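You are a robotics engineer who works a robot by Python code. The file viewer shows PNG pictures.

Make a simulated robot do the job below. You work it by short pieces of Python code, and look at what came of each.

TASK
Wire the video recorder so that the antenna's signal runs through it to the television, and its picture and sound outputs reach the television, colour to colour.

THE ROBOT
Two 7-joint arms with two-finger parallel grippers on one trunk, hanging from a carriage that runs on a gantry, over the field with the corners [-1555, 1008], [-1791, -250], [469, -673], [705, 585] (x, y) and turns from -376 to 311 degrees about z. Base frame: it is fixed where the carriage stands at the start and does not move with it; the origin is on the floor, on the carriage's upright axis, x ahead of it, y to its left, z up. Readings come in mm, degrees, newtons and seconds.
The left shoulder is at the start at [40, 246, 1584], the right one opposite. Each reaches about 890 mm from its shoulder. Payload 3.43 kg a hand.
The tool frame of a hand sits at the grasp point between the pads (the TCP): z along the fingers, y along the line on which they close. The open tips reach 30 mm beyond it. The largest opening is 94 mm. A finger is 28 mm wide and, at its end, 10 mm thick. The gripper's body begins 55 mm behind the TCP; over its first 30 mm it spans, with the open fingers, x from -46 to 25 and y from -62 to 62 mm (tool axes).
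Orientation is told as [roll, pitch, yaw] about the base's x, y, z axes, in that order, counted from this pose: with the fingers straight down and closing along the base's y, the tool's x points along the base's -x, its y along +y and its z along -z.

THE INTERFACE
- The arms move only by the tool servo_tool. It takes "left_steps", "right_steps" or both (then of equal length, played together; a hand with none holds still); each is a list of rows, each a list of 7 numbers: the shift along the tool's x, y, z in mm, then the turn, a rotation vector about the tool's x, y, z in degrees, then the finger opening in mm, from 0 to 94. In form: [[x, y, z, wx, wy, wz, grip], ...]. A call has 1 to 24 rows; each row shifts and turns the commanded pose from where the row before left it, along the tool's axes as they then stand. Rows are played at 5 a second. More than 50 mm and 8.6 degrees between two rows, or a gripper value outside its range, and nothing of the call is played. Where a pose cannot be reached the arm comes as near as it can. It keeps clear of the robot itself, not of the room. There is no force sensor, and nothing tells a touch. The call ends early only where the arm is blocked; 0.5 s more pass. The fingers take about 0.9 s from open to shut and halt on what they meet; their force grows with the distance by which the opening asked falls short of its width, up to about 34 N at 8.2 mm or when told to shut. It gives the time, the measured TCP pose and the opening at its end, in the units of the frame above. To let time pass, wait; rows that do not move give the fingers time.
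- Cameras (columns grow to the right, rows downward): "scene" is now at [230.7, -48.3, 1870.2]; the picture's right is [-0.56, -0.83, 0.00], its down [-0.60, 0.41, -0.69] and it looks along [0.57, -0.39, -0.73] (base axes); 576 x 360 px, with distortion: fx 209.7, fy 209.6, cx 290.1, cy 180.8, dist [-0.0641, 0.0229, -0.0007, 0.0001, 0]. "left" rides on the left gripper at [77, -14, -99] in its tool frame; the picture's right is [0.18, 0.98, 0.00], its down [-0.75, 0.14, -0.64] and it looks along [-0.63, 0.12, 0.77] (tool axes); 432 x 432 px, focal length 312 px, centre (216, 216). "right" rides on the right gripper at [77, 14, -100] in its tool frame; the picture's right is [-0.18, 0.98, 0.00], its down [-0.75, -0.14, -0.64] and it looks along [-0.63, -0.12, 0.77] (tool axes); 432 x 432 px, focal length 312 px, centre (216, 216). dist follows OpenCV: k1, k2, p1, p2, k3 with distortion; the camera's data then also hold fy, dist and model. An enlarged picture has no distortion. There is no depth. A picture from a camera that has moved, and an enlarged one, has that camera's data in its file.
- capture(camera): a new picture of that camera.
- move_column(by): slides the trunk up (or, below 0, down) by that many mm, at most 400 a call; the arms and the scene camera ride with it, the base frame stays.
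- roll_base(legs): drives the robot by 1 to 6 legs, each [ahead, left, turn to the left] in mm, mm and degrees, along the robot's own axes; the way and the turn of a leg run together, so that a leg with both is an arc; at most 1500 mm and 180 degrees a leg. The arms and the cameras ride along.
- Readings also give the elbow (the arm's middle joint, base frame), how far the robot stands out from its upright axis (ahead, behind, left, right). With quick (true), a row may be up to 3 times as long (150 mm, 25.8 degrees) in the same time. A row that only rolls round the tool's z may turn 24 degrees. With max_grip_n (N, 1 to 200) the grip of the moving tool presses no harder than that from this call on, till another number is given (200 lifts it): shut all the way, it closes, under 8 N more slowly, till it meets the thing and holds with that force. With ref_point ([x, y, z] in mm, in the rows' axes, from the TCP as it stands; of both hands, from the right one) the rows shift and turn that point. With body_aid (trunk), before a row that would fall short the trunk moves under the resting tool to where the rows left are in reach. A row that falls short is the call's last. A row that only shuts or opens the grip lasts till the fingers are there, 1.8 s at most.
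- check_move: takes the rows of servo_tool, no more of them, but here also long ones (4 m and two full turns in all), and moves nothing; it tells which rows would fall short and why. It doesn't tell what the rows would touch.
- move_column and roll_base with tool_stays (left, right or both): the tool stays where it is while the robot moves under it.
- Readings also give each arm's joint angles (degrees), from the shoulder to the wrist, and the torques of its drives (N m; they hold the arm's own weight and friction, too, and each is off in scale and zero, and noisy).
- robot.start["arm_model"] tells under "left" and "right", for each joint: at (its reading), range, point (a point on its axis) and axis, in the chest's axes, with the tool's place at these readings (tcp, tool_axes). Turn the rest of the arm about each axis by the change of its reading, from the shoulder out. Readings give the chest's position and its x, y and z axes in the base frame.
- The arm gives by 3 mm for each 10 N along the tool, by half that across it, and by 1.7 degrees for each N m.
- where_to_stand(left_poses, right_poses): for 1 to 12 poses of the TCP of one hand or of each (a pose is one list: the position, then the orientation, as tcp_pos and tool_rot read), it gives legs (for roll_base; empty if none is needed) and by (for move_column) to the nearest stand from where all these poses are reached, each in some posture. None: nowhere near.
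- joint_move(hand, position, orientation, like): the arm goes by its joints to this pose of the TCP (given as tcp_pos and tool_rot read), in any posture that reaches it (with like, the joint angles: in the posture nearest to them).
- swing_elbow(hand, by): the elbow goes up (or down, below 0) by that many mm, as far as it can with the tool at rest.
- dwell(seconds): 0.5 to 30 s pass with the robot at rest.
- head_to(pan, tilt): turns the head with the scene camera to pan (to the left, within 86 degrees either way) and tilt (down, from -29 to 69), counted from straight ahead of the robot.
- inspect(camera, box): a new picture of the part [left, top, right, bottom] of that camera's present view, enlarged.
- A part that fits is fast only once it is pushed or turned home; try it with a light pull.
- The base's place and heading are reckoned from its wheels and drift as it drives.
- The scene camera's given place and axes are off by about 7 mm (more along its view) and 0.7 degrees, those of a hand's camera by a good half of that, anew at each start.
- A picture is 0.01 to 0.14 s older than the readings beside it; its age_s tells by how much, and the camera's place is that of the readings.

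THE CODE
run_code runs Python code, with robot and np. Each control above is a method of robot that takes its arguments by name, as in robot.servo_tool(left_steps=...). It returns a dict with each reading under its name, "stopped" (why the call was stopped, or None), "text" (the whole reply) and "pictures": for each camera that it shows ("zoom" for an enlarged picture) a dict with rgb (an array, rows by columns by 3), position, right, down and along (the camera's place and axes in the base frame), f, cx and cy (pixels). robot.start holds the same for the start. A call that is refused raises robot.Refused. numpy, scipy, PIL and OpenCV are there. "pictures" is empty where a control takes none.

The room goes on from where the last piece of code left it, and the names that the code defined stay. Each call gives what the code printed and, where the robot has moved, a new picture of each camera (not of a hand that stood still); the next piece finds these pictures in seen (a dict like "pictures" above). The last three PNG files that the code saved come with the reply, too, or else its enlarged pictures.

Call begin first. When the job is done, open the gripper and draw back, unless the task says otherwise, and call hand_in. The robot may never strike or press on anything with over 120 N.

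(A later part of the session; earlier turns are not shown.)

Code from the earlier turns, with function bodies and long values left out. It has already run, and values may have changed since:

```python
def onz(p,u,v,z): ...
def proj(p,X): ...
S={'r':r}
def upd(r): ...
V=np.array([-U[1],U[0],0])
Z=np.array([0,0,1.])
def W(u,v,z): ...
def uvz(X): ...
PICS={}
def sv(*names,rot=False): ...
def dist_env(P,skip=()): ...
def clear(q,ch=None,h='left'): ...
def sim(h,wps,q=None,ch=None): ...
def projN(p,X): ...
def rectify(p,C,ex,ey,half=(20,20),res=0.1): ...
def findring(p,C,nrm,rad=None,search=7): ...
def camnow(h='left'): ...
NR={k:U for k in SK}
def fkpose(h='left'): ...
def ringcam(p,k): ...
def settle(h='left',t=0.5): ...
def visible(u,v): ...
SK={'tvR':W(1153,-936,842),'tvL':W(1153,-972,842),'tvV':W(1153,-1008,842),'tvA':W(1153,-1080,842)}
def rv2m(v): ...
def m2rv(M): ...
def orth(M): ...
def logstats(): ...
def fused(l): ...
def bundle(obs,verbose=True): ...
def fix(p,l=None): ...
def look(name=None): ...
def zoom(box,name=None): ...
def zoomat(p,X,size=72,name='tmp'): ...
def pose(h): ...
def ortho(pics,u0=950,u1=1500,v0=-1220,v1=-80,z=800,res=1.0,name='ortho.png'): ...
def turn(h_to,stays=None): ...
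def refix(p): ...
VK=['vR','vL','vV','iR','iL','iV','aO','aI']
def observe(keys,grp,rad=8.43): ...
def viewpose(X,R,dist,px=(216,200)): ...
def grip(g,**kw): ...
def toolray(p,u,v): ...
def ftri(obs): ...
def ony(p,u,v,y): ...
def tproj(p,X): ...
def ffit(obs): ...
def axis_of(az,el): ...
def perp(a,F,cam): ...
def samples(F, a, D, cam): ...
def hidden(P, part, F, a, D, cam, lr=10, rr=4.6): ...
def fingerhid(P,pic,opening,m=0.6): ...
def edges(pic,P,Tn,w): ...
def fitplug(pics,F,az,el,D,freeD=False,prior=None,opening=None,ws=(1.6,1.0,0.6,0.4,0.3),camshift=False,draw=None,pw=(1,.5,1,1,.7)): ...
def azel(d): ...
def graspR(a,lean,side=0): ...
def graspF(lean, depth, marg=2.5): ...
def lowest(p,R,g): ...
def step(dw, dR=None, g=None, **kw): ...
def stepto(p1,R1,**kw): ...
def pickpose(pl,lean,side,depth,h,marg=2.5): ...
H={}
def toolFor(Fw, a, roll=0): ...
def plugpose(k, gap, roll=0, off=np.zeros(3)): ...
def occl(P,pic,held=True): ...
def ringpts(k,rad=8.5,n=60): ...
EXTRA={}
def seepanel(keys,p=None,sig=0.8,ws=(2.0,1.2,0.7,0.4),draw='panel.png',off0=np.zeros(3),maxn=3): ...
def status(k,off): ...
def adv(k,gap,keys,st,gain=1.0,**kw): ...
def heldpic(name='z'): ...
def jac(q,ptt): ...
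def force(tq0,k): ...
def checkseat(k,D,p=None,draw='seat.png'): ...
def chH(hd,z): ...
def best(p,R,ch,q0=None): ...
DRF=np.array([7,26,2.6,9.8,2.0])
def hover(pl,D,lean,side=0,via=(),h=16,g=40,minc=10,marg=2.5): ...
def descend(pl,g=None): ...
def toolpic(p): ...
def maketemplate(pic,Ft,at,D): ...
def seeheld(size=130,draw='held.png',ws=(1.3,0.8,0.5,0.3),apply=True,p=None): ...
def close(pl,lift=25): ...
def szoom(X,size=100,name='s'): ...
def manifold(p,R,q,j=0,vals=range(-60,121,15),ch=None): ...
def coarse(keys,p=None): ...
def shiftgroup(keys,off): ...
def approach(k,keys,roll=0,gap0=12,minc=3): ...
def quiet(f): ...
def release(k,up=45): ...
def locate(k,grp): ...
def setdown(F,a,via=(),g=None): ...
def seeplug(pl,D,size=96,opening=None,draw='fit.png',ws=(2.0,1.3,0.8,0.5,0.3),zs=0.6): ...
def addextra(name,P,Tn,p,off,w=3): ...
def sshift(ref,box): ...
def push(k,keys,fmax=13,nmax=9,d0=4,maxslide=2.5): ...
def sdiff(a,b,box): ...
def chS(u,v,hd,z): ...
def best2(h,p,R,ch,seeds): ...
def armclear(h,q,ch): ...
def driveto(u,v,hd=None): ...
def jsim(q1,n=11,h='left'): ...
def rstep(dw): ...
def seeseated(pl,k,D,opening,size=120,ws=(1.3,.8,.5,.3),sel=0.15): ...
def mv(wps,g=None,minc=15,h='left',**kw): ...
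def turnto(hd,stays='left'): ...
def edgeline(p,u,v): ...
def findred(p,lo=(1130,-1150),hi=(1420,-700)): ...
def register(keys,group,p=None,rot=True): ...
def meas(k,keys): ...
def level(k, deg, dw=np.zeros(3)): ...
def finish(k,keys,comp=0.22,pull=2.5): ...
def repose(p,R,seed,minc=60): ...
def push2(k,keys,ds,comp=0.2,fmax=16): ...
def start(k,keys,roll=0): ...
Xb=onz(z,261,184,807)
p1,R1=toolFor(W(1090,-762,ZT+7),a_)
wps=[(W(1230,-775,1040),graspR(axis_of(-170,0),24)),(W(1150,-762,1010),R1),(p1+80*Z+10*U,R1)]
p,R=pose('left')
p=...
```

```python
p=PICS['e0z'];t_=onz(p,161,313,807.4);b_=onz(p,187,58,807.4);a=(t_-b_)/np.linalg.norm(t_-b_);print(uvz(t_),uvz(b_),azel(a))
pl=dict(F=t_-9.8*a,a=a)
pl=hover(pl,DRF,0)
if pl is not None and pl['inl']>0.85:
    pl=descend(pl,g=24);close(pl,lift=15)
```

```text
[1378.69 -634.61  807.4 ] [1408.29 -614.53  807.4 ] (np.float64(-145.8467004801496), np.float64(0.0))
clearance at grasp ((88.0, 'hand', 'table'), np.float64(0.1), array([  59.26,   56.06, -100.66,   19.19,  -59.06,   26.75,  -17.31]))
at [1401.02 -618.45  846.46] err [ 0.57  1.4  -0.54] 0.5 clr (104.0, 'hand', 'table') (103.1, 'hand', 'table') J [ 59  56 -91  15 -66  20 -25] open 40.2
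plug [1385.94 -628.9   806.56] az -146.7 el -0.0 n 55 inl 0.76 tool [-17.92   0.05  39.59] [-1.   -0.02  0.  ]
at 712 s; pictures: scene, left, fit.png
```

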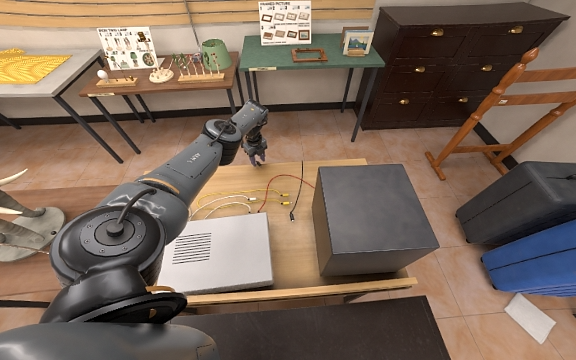

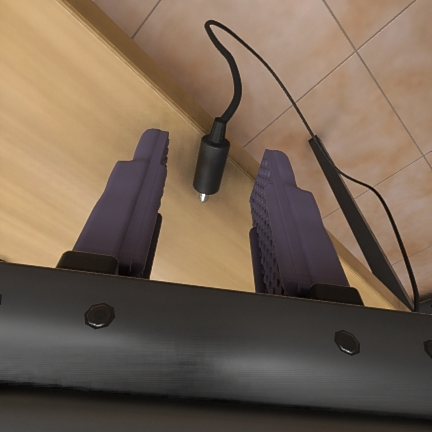

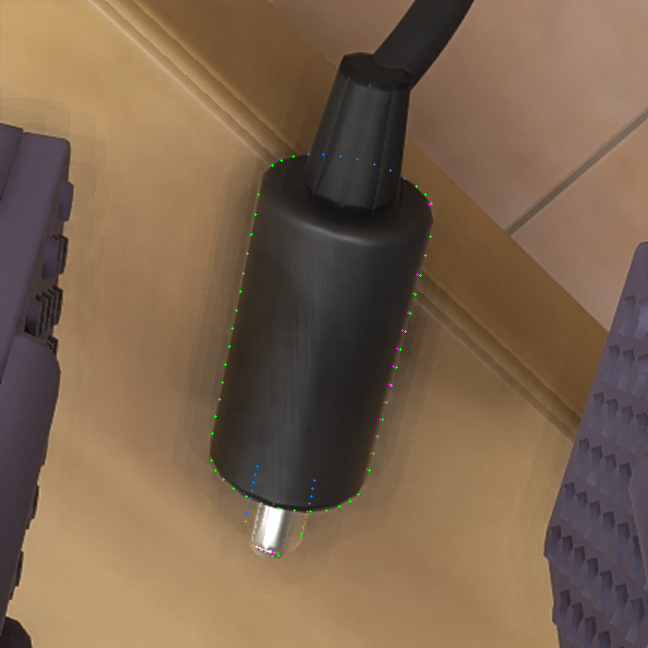

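```python
import inspect as _i
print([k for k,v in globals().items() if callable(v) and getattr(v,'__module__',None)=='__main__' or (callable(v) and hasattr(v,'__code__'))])
print(pl)
p=look('a')
print(pose('left'))
```

```text
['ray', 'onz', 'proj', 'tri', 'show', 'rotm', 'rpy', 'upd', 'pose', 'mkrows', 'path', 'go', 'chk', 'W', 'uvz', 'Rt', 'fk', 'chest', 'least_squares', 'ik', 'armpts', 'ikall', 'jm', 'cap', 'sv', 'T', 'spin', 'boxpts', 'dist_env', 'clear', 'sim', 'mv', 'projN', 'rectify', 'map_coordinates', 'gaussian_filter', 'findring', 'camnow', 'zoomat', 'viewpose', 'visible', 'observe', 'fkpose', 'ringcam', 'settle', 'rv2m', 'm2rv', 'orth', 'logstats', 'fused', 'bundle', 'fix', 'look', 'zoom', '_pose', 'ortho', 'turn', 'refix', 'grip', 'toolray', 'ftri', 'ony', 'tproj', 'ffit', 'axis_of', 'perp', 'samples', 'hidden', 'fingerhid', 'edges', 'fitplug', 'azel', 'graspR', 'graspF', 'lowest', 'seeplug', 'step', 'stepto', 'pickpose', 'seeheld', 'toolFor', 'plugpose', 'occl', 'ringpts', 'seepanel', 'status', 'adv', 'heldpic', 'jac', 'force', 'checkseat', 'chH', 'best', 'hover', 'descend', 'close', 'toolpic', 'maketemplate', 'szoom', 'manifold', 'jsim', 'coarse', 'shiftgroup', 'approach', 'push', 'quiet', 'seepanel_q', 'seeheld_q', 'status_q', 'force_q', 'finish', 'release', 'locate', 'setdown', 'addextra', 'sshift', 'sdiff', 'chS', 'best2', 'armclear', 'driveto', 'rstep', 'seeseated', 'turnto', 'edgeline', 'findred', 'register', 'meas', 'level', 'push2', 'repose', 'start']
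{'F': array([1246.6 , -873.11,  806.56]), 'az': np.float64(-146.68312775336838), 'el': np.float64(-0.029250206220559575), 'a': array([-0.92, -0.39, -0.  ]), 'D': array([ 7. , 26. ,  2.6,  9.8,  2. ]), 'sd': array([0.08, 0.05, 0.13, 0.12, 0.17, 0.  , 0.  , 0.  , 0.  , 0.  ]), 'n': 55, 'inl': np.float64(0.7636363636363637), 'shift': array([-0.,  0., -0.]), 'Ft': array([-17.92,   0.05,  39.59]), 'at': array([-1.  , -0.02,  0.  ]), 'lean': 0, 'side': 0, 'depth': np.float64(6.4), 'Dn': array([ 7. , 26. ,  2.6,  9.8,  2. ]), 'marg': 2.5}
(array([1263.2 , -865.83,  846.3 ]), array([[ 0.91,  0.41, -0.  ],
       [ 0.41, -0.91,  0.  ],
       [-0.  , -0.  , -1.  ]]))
at 712 s; pictures: scene
```

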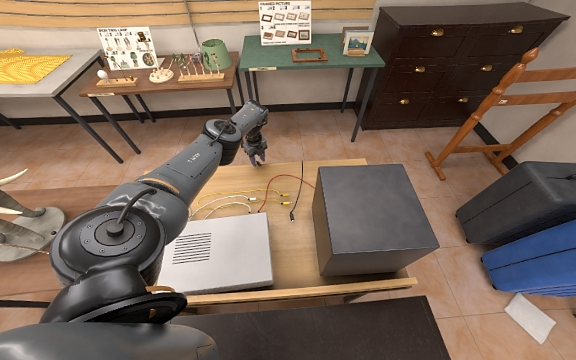

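```python
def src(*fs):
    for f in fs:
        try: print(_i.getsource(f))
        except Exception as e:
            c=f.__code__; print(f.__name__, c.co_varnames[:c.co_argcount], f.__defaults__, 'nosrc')
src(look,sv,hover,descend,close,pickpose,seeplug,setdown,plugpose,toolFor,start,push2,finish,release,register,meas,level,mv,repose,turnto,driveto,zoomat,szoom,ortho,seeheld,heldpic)
```

```text
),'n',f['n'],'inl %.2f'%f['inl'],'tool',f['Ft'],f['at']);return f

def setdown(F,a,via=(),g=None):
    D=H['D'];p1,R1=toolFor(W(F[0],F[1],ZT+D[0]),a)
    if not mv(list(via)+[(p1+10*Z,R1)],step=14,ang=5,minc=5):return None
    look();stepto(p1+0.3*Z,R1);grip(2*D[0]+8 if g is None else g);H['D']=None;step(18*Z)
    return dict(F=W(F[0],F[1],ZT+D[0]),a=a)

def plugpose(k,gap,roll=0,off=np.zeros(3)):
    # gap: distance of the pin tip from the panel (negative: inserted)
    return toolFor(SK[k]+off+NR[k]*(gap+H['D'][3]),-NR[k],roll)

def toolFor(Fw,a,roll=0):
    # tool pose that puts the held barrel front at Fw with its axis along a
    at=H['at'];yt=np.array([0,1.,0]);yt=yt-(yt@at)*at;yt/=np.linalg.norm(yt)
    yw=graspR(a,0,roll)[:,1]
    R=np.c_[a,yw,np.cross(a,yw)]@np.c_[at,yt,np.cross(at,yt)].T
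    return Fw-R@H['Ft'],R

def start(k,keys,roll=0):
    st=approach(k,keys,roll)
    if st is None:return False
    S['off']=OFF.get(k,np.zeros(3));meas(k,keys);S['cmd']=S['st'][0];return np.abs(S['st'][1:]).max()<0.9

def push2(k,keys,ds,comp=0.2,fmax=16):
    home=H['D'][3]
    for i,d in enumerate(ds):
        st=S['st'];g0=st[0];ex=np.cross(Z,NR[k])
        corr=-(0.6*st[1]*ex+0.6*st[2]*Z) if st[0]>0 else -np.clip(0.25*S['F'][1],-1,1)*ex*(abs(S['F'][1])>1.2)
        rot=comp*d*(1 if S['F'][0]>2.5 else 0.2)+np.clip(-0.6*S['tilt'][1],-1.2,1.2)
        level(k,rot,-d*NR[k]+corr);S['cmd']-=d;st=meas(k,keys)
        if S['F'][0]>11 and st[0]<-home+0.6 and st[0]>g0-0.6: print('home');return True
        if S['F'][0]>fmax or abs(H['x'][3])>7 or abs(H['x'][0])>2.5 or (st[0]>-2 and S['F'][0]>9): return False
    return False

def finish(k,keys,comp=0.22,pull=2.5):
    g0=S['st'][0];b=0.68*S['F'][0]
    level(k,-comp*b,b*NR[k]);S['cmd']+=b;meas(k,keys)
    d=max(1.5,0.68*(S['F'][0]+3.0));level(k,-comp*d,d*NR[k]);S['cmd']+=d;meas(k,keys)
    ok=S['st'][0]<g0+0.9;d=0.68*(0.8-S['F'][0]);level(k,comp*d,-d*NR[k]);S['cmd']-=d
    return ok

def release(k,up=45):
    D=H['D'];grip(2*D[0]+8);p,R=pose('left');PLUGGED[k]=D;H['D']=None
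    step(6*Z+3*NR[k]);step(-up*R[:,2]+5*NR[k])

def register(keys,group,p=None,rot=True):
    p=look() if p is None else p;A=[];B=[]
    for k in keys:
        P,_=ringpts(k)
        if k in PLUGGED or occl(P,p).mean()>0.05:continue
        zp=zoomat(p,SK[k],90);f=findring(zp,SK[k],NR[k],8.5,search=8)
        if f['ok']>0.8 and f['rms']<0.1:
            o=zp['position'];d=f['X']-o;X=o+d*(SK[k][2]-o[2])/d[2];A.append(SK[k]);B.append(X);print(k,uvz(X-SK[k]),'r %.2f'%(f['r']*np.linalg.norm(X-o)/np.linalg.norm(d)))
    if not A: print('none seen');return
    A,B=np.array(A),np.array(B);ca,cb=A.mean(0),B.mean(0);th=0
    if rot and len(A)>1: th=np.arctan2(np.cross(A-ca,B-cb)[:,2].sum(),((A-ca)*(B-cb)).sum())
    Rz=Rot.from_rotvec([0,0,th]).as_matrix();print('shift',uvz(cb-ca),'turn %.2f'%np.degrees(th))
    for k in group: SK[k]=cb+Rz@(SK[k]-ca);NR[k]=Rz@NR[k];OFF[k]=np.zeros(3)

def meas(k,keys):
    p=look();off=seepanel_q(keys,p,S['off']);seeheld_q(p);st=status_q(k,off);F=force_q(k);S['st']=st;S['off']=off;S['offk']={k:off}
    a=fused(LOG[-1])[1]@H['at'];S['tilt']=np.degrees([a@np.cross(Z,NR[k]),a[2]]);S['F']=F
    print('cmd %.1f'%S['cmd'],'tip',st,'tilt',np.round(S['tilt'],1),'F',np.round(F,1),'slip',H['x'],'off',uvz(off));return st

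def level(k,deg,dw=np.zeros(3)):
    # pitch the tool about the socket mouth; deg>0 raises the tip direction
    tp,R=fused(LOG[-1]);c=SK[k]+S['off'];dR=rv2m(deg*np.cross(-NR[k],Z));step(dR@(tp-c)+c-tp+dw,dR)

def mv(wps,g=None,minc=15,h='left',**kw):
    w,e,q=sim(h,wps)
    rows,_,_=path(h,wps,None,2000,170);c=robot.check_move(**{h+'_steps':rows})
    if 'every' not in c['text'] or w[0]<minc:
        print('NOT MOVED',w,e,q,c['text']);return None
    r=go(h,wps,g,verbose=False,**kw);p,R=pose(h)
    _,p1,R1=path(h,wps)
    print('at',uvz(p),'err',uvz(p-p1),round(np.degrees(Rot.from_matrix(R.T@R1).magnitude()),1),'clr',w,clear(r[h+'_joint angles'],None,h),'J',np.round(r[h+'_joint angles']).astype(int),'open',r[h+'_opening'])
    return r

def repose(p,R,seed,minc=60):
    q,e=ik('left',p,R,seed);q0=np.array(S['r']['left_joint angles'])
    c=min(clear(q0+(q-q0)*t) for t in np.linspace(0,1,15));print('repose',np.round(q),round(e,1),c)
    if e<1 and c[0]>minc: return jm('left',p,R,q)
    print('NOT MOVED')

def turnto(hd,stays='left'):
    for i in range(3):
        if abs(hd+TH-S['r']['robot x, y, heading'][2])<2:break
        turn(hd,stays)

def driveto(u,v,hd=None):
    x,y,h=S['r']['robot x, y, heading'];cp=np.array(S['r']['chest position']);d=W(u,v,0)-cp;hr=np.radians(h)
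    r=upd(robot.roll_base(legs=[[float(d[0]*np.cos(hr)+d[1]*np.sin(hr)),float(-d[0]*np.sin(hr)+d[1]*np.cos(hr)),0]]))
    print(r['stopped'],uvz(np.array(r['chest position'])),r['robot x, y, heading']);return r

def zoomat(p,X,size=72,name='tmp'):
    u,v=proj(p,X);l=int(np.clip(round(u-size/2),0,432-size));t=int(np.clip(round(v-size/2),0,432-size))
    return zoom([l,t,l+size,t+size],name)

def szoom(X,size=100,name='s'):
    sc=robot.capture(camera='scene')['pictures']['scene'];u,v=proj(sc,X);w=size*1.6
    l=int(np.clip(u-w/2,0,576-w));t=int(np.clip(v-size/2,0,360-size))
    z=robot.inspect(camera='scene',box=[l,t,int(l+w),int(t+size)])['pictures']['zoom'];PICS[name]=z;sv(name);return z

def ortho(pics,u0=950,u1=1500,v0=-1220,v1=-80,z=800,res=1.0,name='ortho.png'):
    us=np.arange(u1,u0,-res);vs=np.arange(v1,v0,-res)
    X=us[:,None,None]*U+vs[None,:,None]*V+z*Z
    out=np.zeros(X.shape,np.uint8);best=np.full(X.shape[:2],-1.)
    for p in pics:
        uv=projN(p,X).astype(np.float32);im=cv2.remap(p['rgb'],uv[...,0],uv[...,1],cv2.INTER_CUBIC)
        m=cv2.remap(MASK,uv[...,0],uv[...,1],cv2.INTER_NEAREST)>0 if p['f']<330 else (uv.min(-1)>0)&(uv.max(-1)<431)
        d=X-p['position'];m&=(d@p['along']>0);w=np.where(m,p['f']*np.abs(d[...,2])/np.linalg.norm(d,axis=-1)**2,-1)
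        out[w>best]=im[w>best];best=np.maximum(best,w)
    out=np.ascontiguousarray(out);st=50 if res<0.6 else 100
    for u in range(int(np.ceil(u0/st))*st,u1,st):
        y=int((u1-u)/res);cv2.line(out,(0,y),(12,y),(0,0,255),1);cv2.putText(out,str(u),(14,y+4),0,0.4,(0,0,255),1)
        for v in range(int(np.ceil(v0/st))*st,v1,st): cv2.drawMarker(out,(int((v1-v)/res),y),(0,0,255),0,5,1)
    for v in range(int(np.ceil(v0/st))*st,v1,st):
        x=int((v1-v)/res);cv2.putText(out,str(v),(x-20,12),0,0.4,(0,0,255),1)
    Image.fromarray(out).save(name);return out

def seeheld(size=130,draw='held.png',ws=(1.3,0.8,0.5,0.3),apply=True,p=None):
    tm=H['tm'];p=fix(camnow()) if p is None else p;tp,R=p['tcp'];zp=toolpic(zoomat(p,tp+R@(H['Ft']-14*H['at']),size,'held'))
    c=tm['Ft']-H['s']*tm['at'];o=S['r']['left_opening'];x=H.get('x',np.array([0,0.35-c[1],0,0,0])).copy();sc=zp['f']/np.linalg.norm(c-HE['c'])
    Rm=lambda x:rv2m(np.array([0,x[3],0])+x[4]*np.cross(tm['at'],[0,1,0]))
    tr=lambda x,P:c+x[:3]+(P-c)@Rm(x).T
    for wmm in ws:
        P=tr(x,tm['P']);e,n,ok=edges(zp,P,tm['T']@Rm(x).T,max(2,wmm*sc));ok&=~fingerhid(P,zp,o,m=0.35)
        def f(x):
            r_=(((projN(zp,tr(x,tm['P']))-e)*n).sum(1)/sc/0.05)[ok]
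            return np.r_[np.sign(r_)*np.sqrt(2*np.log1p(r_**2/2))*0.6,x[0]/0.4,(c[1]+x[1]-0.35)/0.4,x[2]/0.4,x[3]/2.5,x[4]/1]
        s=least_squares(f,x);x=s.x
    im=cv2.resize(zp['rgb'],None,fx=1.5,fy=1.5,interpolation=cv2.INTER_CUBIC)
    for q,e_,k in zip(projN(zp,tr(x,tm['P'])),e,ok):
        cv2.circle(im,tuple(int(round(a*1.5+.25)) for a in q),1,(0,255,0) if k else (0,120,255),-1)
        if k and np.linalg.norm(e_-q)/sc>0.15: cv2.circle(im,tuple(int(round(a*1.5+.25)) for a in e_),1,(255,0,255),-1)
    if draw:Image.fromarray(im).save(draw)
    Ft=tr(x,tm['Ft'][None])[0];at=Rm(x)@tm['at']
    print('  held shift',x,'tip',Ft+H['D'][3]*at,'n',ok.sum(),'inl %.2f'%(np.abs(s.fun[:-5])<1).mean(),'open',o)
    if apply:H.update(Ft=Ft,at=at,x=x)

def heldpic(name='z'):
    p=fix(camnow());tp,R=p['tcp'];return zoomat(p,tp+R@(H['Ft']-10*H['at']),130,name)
at 712 s; pictures: none, as the robot has not moved
```

```python
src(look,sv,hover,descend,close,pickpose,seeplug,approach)
sv('a')
```

```text
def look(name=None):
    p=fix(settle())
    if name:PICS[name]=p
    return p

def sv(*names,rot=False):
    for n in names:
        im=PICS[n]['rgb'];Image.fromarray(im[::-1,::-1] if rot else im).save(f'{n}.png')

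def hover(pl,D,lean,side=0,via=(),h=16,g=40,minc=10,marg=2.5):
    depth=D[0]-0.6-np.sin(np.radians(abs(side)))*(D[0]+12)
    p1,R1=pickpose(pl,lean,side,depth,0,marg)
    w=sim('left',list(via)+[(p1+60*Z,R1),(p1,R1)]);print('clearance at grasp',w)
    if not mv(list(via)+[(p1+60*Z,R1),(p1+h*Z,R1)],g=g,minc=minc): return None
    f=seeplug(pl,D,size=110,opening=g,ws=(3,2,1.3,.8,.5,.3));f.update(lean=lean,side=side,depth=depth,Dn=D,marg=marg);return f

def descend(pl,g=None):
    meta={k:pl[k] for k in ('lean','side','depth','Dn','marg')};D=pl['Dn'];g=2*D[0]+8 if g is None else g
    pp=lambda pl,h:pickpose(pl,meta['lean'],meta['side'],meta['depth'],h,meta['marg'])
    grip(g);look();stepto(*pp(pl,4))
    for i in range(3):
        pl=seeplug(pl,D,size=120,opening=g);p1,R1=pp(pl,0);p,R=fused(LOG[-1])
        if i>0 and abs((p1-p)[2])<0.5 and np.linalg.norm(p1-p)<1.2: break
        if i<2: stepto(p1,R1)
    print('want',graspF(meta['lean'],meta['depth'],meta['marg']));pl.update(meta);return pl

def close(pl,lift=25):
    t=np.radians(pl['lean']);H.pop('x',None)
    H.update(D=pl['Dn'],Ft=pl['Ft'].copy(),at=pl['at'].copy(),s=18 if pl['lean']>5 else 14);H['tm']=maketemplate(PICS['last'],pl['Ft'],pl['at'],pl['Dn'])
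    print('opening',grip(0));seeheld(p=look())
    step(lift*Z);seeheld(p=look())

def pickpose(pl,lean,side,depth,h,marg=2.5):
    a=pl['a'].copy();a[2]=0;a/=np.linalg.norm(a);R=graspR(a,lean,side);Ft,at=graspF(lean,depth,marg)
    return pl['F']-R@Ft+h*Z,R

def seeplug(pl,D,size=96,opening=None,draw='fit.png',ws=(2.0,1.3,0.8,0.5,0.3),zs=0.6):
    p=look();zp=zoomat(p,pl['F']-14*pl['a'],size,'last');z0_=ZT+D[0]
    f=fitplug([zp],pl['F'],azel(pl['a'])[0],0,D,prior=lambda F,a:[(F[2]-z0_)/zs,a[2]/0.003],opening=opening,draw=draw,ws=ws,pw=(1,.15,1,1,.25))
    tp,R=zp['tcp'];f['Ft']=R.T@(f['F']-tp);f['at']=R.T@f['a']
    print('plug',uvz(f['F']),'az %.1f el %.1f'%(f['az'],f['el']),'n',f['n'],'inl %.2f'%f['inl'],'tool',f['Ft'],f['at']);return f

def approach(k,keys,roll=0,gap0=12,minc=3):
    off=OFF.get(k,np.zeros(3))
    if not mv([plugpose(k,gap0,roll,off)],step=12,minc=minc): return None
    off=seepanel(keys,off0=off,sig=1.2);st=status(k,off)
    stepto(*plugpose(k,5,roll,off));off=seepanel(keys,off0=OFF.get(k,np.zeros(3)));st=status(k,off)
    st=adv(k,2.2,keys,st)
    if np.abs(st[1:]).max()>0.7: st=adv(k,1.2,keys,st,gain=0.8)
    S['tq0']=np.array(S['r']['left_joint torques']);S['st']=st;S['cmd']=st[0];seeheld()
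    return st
at 712 s; pictures: a.png
```

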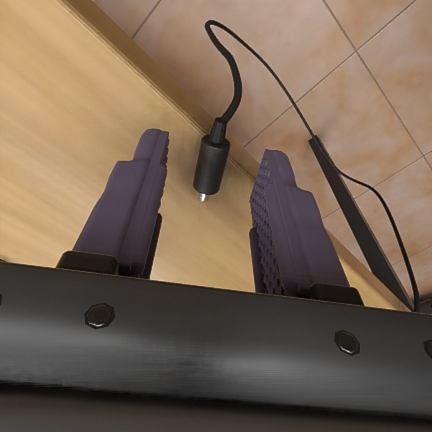

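```python
meta={k:pl[k] for k in ('lean','side','depth','Dn','marg')}
f=seeplug(pl,DRF,size=110,opening=40,ws=(3,2,1.3,.8,.5,.3));f.update(meta)
print(uvz(f['F']-pl['F']))
pl=descend(f,g=24)
look('a');sv('a')
```

```text
plug [1385.89 -629.01  806.58] az -146.7 el -0.0 n 56 inl 0.71 tool [-17.93   0.2   39.48] [-1.   -0.02  0.  ]
[-0.05 -0.12  0.01]
step [ -1.    -1.2  -11.85] [-0.14 -0.17 -1.24]
plug [1386.75 -629.95  806.9 ] az -145.6 el -0.0 n 56 inl 0.77 tool [-16.19  -0.64  27.53] [-1.    0.02  0.  ]
step [-0.37  1.   -3.89] [-0.07 -0.18  1.14]
plug [1386.48 -628.96  806.72] az -146.7 el -0.0 n 54 inl 0.61 tool [-15.22   0.14  22.52] [-1.   -0.02 -0.01]
step [1.45 0.36 1.  ] [ 0.09  0.4  -0.97]
plug [1385.82 -629.61  806.66] az -146.6 el 0.0 n 54 inl 0.81 tool [-17.38  -0.23  24.68] [-1.  0.  0.]
want (array([-16.5,   0. ,  23.6]), array([-1.,  0.,  0.]))
at 719 s; pictures: scene, left, fit.png, a.png
```

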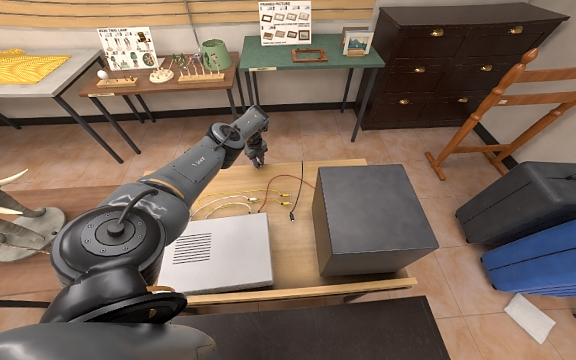

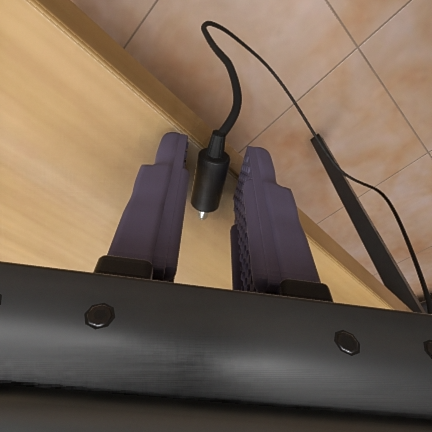

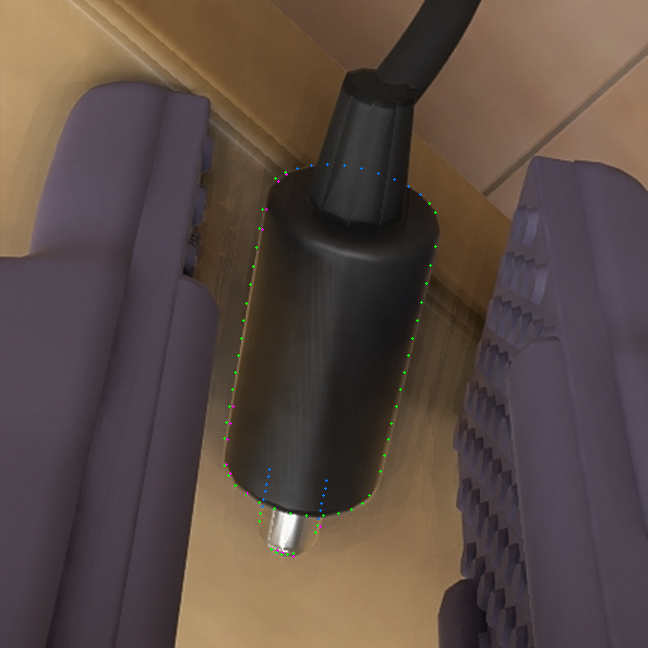

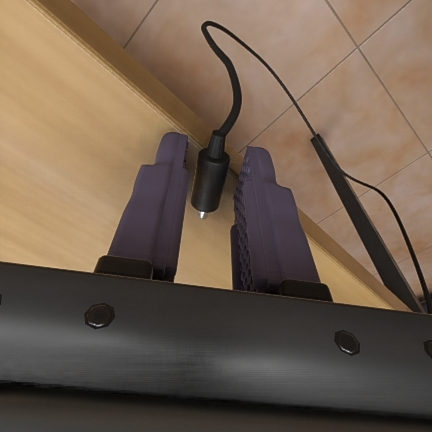

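```python
close(pl,lift=15)
print(S['r']['left_joint angles'], uvz(pose('left')[0]))
```

```text
opening 12.7
  held shift [-0.06  0.6  -0.05 -0.4   0.06] tip [-27.24   0.41  24.51] n 29 inl 1.00 open 12.7
  held shift [-0.03  0.76 -0.04 -0.53  0.5 ] tip [-27.21   0.75  24.46] n 29 inl 0.86 open 12.7
[60.5, 59.3, -96.0, 23.3, -62.0, 22.1, -20.1] [1402.07 -620.37  846.52]
at 722 s; pictures: scene, left, held.png
```

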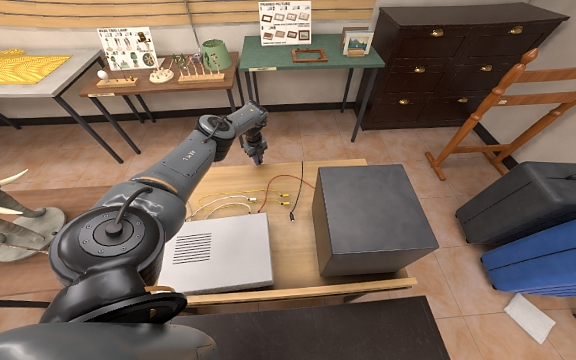

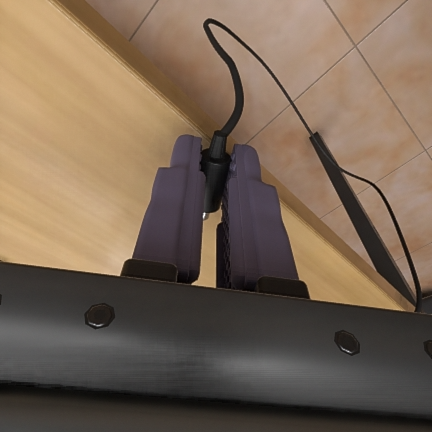

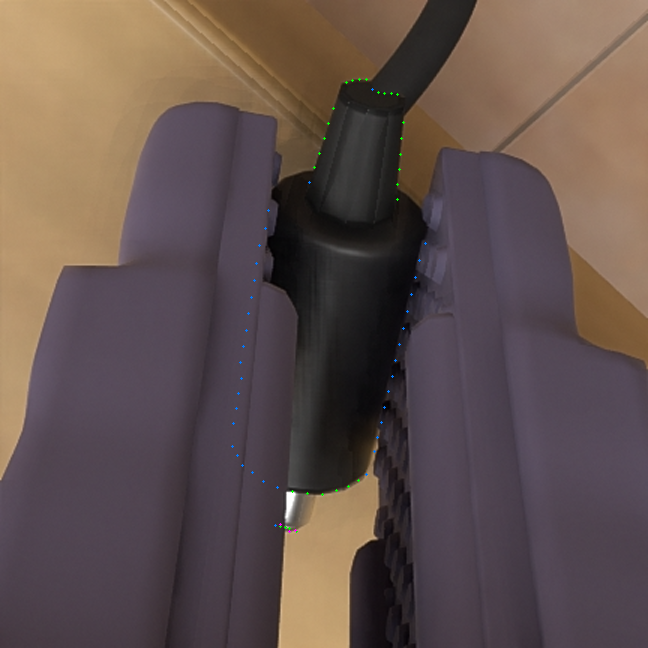

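```python
wps=[toolFor(W(1375,-600,860),axis_of(-150,0)),toolFor(W(1320,-480,880),axis_of(-170,0)),toolFor(W(1250,-400,880),axis_of(-178,0))]
print(sim('left',wps+[plugpose('aO',50,0,15*Z),plugpose('aO',-10,0)]))
print(uvz(NR['aO']),uvz(SK['aO']))
r=mv(wps,step=16,ang=4)
szoom(W(1200,-640,800),110,'s')
```

```text
((22.2, 'hand', 'vcr'), np.float64(0.0), array([  58.32,  120.11, -125.12,  118.67,  -26.09,  -10.67,  -33.59]))
[1.   0.08 0.  ] [1076.57 -381.37  836.7 ]
at [1267.05 -397.93  904.83] err [-0.23  0.99  0.25] 0.4 clr (132.5, 'upper', 'rod') (141.0, 'upper', 'rod') J [  51  111 -102   93  -41   11  -37] open 12.7
at 726 s; pictures: scene, left, s.png
```

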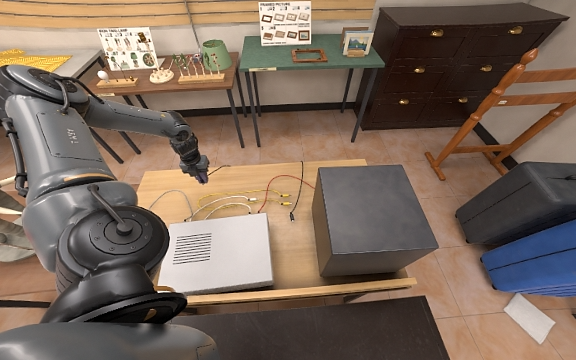

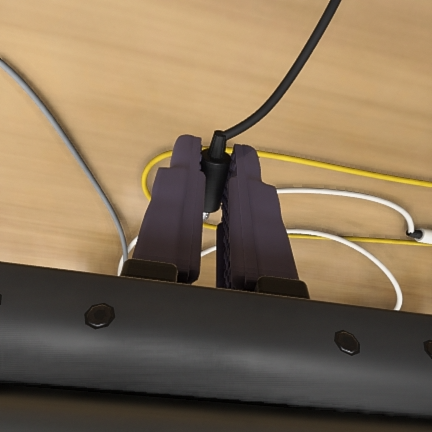

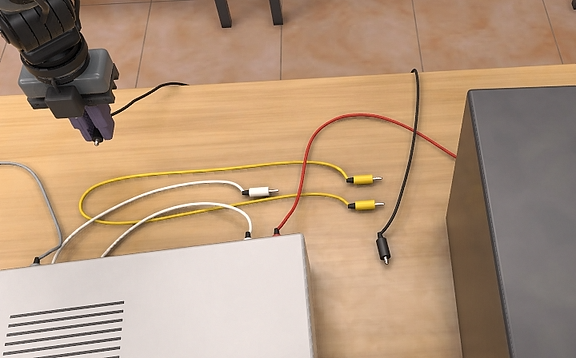

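```python
r=mv([plugpose('aO',50,0,15*Z)],step=16,ang=4)
p=look('a');seeheld(p=p)
zoomat(p,SK['aO'],140,'z');sv('a','z')
for k in VK: print(k,uvz(SK[k]),np.round(proj(p,SK[k])),round(occl(ringpts(k)[0],p).mean(),2))
```

```text
at [1154.3  -376.01  876.25] err [ 0.88 -0.99 -0.02] 0.5 clr (43.6, 'hand', 'vcr') (42.6, 'hand', 'vcr') J [  51  118 -115  111  -27   -2  -32] open 12.7
  held shift [-0.13  0.69  0.13 -0.79  0.21] tip [-27.31   0.57  24.52] n 26 inl 0.88 open 12.7
vR [1095.3  -627.92  836.7 ] [530. 306.] 1.0
vL [1092.51 -592.06  836.7 ] [486. 301.] 1.0
vV [1089.73 -556.2   836.7 ] [440. 296.] 1.0
iR [1085.68 -504.29  836.7 ] [371. 287.] 1.0
iL [1082.92 -468.37  836.7 ] [320. 281.] 1.0
iV [1080.3  -432.45  836.7 ] [268. 275.] 1.0
aO [1076.57 -381.37  836.7 ] [190. 265.] 1.0
aI [1073.07 -336.5   836.7 ] [118. 256.] 1.0
at 729 s; pictures: scene, left, held.png, a.png, z.png
```

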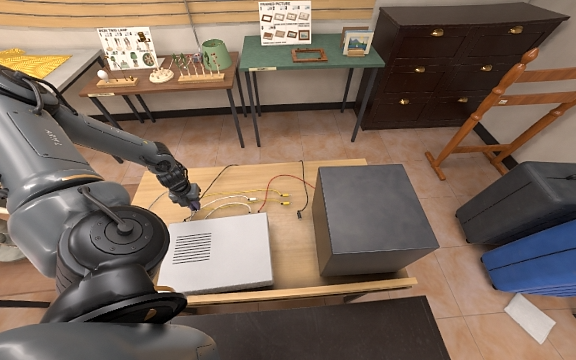

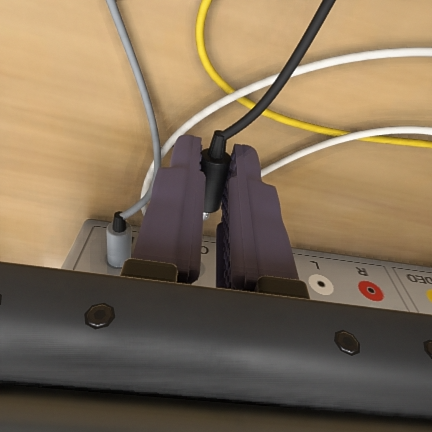

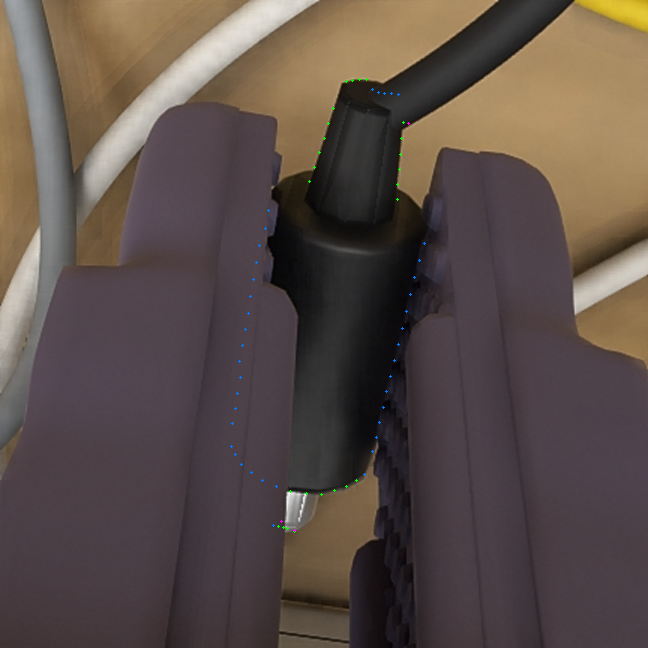

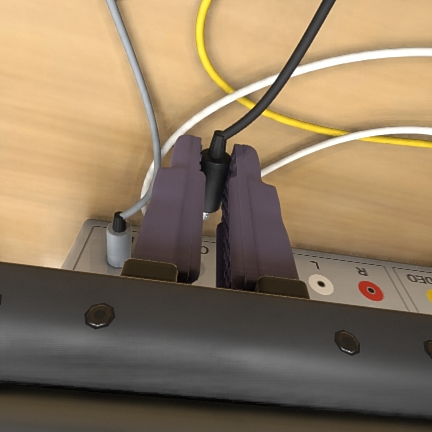

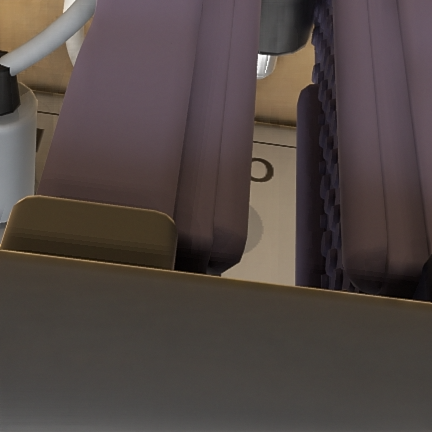

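```python
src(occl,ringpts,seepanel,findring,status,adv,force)
szoom(W(1200,-700,800),110,'s')
```

```text
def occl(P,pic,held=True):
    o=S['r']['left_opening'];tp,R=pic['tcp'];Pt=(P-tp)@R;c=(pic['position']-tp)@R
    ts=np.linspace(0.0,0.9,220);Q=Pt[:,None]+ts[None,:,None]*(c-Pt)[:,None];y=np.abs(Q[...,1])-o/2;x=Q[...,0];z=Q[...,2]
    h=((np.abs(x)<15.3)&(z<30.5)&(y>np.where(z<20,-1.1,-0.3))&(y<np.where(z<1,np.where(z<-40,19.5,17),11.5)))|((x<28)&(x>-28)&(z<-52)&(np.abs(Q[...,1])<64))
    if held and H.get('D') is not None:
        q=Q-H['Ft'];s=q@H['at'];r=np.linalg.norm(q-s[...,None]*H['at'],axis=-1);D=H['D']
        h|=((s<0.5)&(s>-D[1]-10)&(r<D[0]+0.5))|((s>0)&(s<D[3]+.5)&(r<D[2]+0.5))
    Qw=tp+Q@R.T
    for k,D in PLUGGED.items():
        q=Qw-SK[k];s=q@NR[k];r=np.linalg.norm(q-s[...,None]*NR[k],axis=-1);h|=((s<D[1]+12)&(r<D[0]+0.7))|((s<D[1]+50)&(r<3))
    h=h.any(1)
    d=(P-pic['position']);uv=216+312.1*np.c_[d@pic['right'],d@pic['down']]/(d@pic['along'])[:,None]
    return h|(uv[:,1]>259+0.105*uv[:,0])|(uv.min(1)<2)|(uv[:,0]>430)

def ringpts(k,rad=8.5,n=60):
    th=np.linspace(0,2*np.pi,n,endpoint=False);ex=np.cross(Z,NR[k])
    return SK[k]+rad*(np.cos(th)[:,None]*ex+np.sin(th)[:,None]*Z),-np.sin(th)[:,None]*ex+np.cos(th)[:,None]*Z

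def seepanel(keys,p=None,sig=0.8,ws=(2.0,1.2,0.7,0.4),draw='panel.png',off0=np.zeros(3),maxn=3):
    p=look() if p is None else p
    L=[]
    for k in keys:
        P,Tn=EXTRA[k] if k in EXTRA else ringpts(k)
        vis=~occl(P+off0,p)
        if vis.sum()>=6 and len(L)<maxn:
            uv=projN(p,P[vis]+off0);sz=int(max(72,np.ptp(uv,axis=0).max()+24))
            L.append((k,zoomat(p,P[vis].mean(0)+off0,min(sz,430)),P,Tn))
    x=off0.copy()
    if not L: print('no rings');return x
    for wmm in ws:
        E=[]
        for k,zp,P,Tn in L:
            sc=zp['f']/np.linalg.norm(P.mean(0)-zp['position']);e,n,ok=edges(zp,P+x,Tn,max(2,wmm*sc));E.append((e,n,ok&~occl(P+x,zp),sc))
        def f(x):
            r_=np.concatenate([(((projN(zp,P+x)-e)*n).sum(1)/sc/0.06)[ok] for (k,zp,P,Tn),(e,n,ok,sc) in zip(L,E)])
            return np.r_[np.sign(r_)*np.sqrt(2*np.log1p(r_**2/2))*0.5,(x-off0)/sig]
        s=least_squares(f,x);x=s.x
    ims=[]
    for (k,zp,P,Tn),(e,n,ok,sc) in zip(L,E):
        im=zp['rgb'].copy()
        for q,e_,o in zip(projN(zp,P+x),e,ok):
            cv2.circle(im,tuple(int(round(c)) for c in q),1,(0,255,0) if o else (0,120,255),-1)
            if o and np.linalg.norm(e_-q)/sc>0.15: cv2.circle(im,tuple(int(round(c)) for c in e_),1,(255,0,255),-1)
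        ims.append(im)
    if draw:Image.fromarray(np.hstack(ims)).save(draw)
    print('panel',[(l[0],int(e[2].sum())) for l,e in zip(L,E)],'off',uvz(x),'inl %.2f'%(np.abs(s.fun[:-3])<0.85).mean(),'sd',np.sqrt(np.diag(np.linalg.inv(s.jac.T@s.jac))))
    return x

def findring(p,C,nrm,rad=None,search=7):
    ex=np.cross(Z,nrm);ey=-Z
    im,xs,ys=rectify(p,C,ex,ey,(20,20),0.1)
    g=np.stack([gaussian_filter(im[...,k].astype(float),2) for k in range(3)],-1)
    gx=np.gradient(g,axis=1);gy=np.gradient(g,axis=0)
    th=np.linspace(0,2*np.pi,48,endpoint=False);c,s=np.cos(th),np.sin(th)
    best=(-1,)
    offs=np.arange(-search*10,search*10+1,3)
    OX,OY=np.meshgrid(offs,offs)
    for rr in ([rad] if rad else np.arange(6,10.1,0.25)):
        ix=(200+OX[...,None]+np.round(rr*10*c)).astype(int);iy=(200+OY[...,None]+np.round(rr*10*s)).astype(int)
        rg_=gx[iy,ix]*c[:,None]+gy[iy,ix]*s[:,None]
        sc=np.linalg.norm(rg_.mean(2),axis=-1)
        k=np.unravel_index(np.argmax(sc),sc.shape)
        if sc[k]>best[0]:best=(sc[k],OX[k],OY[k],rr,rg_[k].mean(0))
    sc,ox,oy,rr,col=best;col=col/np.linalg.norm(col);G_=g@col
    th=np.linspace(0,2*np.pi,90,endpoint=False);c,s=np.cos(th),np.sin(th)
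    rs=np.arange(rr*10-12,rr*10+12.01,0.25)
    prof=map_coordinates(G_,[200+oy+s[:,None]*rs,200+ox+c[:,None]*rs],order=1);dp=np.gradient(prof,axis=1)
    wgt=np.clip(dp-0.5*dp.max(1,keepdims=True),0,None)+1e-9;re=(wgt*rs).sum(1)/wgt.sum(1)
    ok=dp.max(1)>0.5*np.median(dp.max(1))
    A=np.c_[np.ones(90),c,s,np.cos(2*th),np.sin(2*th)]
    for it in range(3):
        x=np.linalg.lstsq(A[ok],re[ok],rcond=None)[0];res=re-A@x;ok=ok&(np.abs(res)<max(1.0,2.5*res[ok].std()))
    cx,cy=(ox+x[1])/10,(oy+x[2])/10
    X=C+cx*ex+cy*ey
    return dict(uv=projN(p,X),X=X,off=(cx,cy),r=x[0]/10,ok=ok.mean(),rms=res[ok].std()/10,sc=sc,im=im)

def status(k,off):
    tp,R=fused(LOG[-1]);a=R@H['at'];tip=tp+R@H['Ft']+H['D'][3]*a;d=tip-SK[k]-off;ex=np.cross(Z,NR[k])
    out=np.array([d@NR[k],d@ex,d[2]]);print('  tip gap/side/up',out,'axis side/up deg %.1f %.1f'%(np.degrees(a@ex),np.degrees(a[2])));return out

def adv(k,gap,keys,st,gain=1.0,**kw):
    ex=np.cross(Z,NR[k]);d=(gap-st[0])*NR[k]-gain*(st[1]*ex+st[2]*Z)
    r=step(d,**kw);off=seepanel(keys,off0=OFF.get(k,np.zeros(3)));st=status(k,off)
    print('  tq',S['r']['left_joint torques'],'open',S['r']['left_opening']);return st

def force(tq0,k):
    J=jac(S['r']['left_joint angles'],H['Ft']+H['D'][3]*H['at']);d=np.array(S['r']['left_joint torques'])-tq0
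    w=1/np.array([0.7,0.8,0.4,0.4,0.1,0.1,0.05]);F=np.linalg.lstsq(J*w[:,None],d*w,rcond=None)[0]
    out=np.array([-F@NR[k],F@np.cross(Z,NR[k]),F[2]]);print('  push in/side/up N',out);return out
at 729 s; pictures: s.png
```

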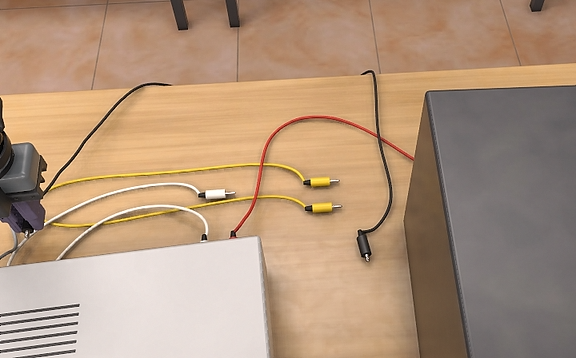

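```python
s_=_i.getsource(occl).replace("((x<28)&(x>-28)&(z<-52)","((x<22)&(x>-28)&(z<-54)");exec(s_)
ex=np.cross(Z,NR['aO']);print(uvz(ex))
r=mv([plugpose('aO',32,0,10*Z-45*V)],step=12,ang=4)
p=look('a');sv('a')
register(['aO','iV','iL','iR','vV'],VK,p)
zoomat(p,SK['aO']+15*V,150,'z');sv('z',rot=True)
```

```text
[-0.08  1.   -0.  ]
at [1135.42 -420.99  871.5 ] err [-0.04  0.45  0.03] 0.3 clr (33.9, 'hand', 'vcr') (34.4, 'hand', 'vcr') J [  51  115 -112  116  -31   -8  -26] open 12.7
iR [-2.02 -1.54  0.  ] r 8.52
vV [-2.65 -1.57  0.  ] r 8.49
shift [-2.33 -1.55  0.  ] turn -0.69
at 731 s; pictures: scene, left, a.png, z.png
```

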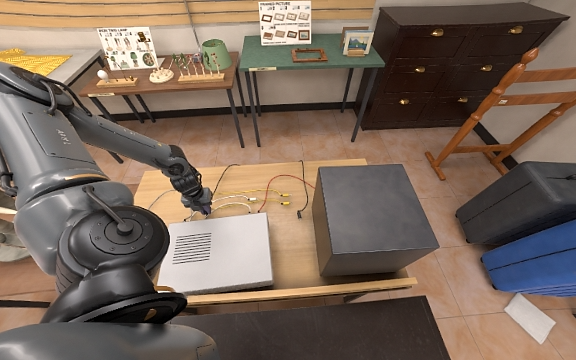

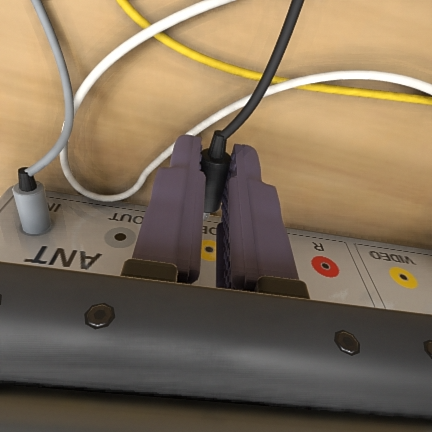

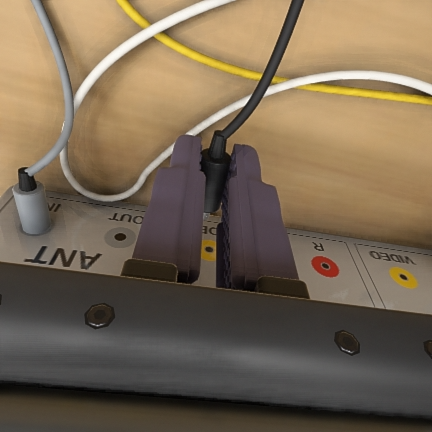

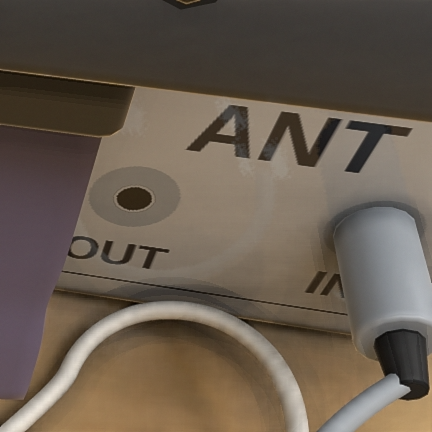

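```python
p=look()
def ringat(k,p,rads=(8.5,3.3),search=4):
    zp=zoomat(p,SK[k],72,'z');out=[]
    for rad in rads:
        f=findring(zp,SK[k],NR[k],rad,search=search);o=zp['position'];d=f['X']-o;X=o+d*(SK[k][2]-o[2])/d[2]
        print(k,rad,uvz(X-SK[k]),'r %.2f ok %.2f rms %.3f'%(f['r']*np.linalg.norm(X-o)/np.linalg.norm(d),f['ok'],f['rms']));out.append(X)
    return out
XaO=ringat('aO',p);sv('z')
XiR=ringat('iR',p,(8.5,));XvV=ringat('vV',p,(8.5,))
print(EXTRA.keys())
```

```text
aO 8.5 [-0.45 -0.43  0.  ] r 8.56 ok 1.00 rms 0.026
aO 3.3 [-0.11 -0.38  0.  ] r 3.25 ok 1.00 rms 0.025
iR 8.5 [-0.01 -0.04  0.  ] r 8.56 ok 0.97 rms 0.033
vV 8.5 [-0.02 -0.03  0.  ] r 8.56 ok 1.00 rms 0.029
dict_keys(['antL', 'antR'])
at 731 s; pictures: scene, z.png
```

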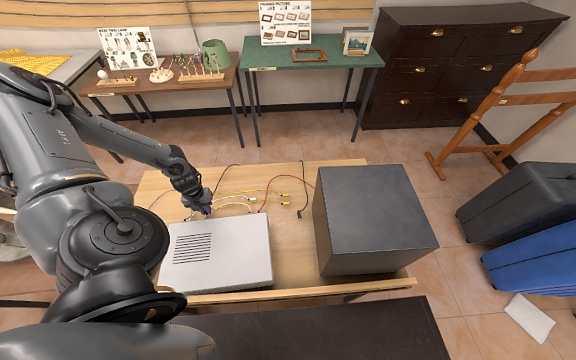

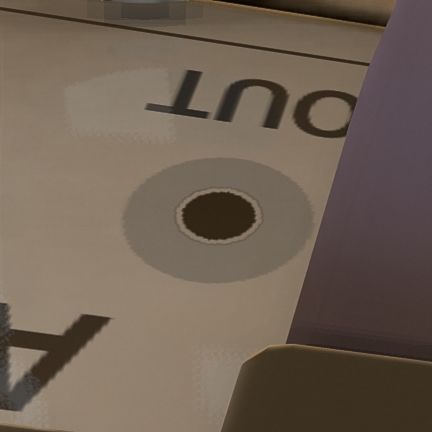

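```python
d=XaO[0]-SK['aO'];SK['aO']=SK['aO']+d;SK['aI']=SK['aI']+d;SK['iV']=SK['iV']+0.6*d;SK['iL']=SK['iL']+0.3*d
r=mv([plugpose('aO',28,0,3*Z)],step=12,ang=4)
k='aO';keys=['aO','iV','iL']
ok=start(k,keys,0);print(ok)
look('a');sv('a')
```

```text
at [1128.36 -380.84  863.79] err [-2.16 -1.57 -0.68] 0.2 clr (26.0, 'hand', 'vcr') (25.1, 'hand', 'vcr') J [  50  117 -117  115  -24   -6  -31] open 12.7
at [1115.57 -379.96  861.87] err [1.01 0.33 0.41] 0.5 clr (22.2, 'hand', 'vcr') (22.0, 'hand', 'vcr') J [  50  117 -119  116  -23   -6  -31] open 12.7
panel [('aO', 27), ('iV', 19), ('iL', 60)] off [-0.98 -0.18  0.54] inl 0.94 sd [0.09 0.05 0.09]
  tip gap/side/up [13.84  0.69  0.07] axis side/up deg -0.1 0.5
step [-8.98 -1.42  0.17] [ 0.18 -0.53 -0.1 ]
panel [('aO', 16), ('iV', 31), ('iL', 60)] off [-0.4  -0.35  0.61] inl 0.94 sd [0.12 0.08 0.12]
  tip gap/side/up [4.56 0.13 0.14] axis side/up deg -0.1 -0.1
panel [('aO', 14), ('iV', 34), ('iL', 60)] off [-0.51  0.35  0.4 ] inl 0.97 sd [0.1  0.07 0.11]
  tip gap/side/up [ 1.41 -0.49 -0.91] axis side/up deg -0.1 -0.1
  tq [-2.93, 11.58, 4.14, -0.44, -0.01, 0.14, -0.01] open 12.7
panel [('aO', 12), ('iV', 33), ('iL', 60)] off [-0.21  0.02  0.61] inl 0.97 sd [0.11 0.08 0.12]
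  tip gap/side/up [ 1.52 -0.52  0.05] axis side/up deg -0.1 -0.1
  tq [-2.75, 11.64, 4.08, 0.38, 0.03, 0.09, -0.04] open 12.7
  held shift [-0.13  0.69  0.25 -0.53  0.11] tip [-27.32   0.52  24.75] n 24 inl 0.92 open 12.7
cmd 1.5 tip [ 1.55 -0.43 -0.16] tilt [ 0.  -0.4] F [-0.2 -0.   2. ] slip [-0.13  0.68  0.24 -0.53  0.1 ] off [-0.21 -0.01  0.59]
True
at 738 s; pictures: scene, left, panel.png, held.png, a.png
```

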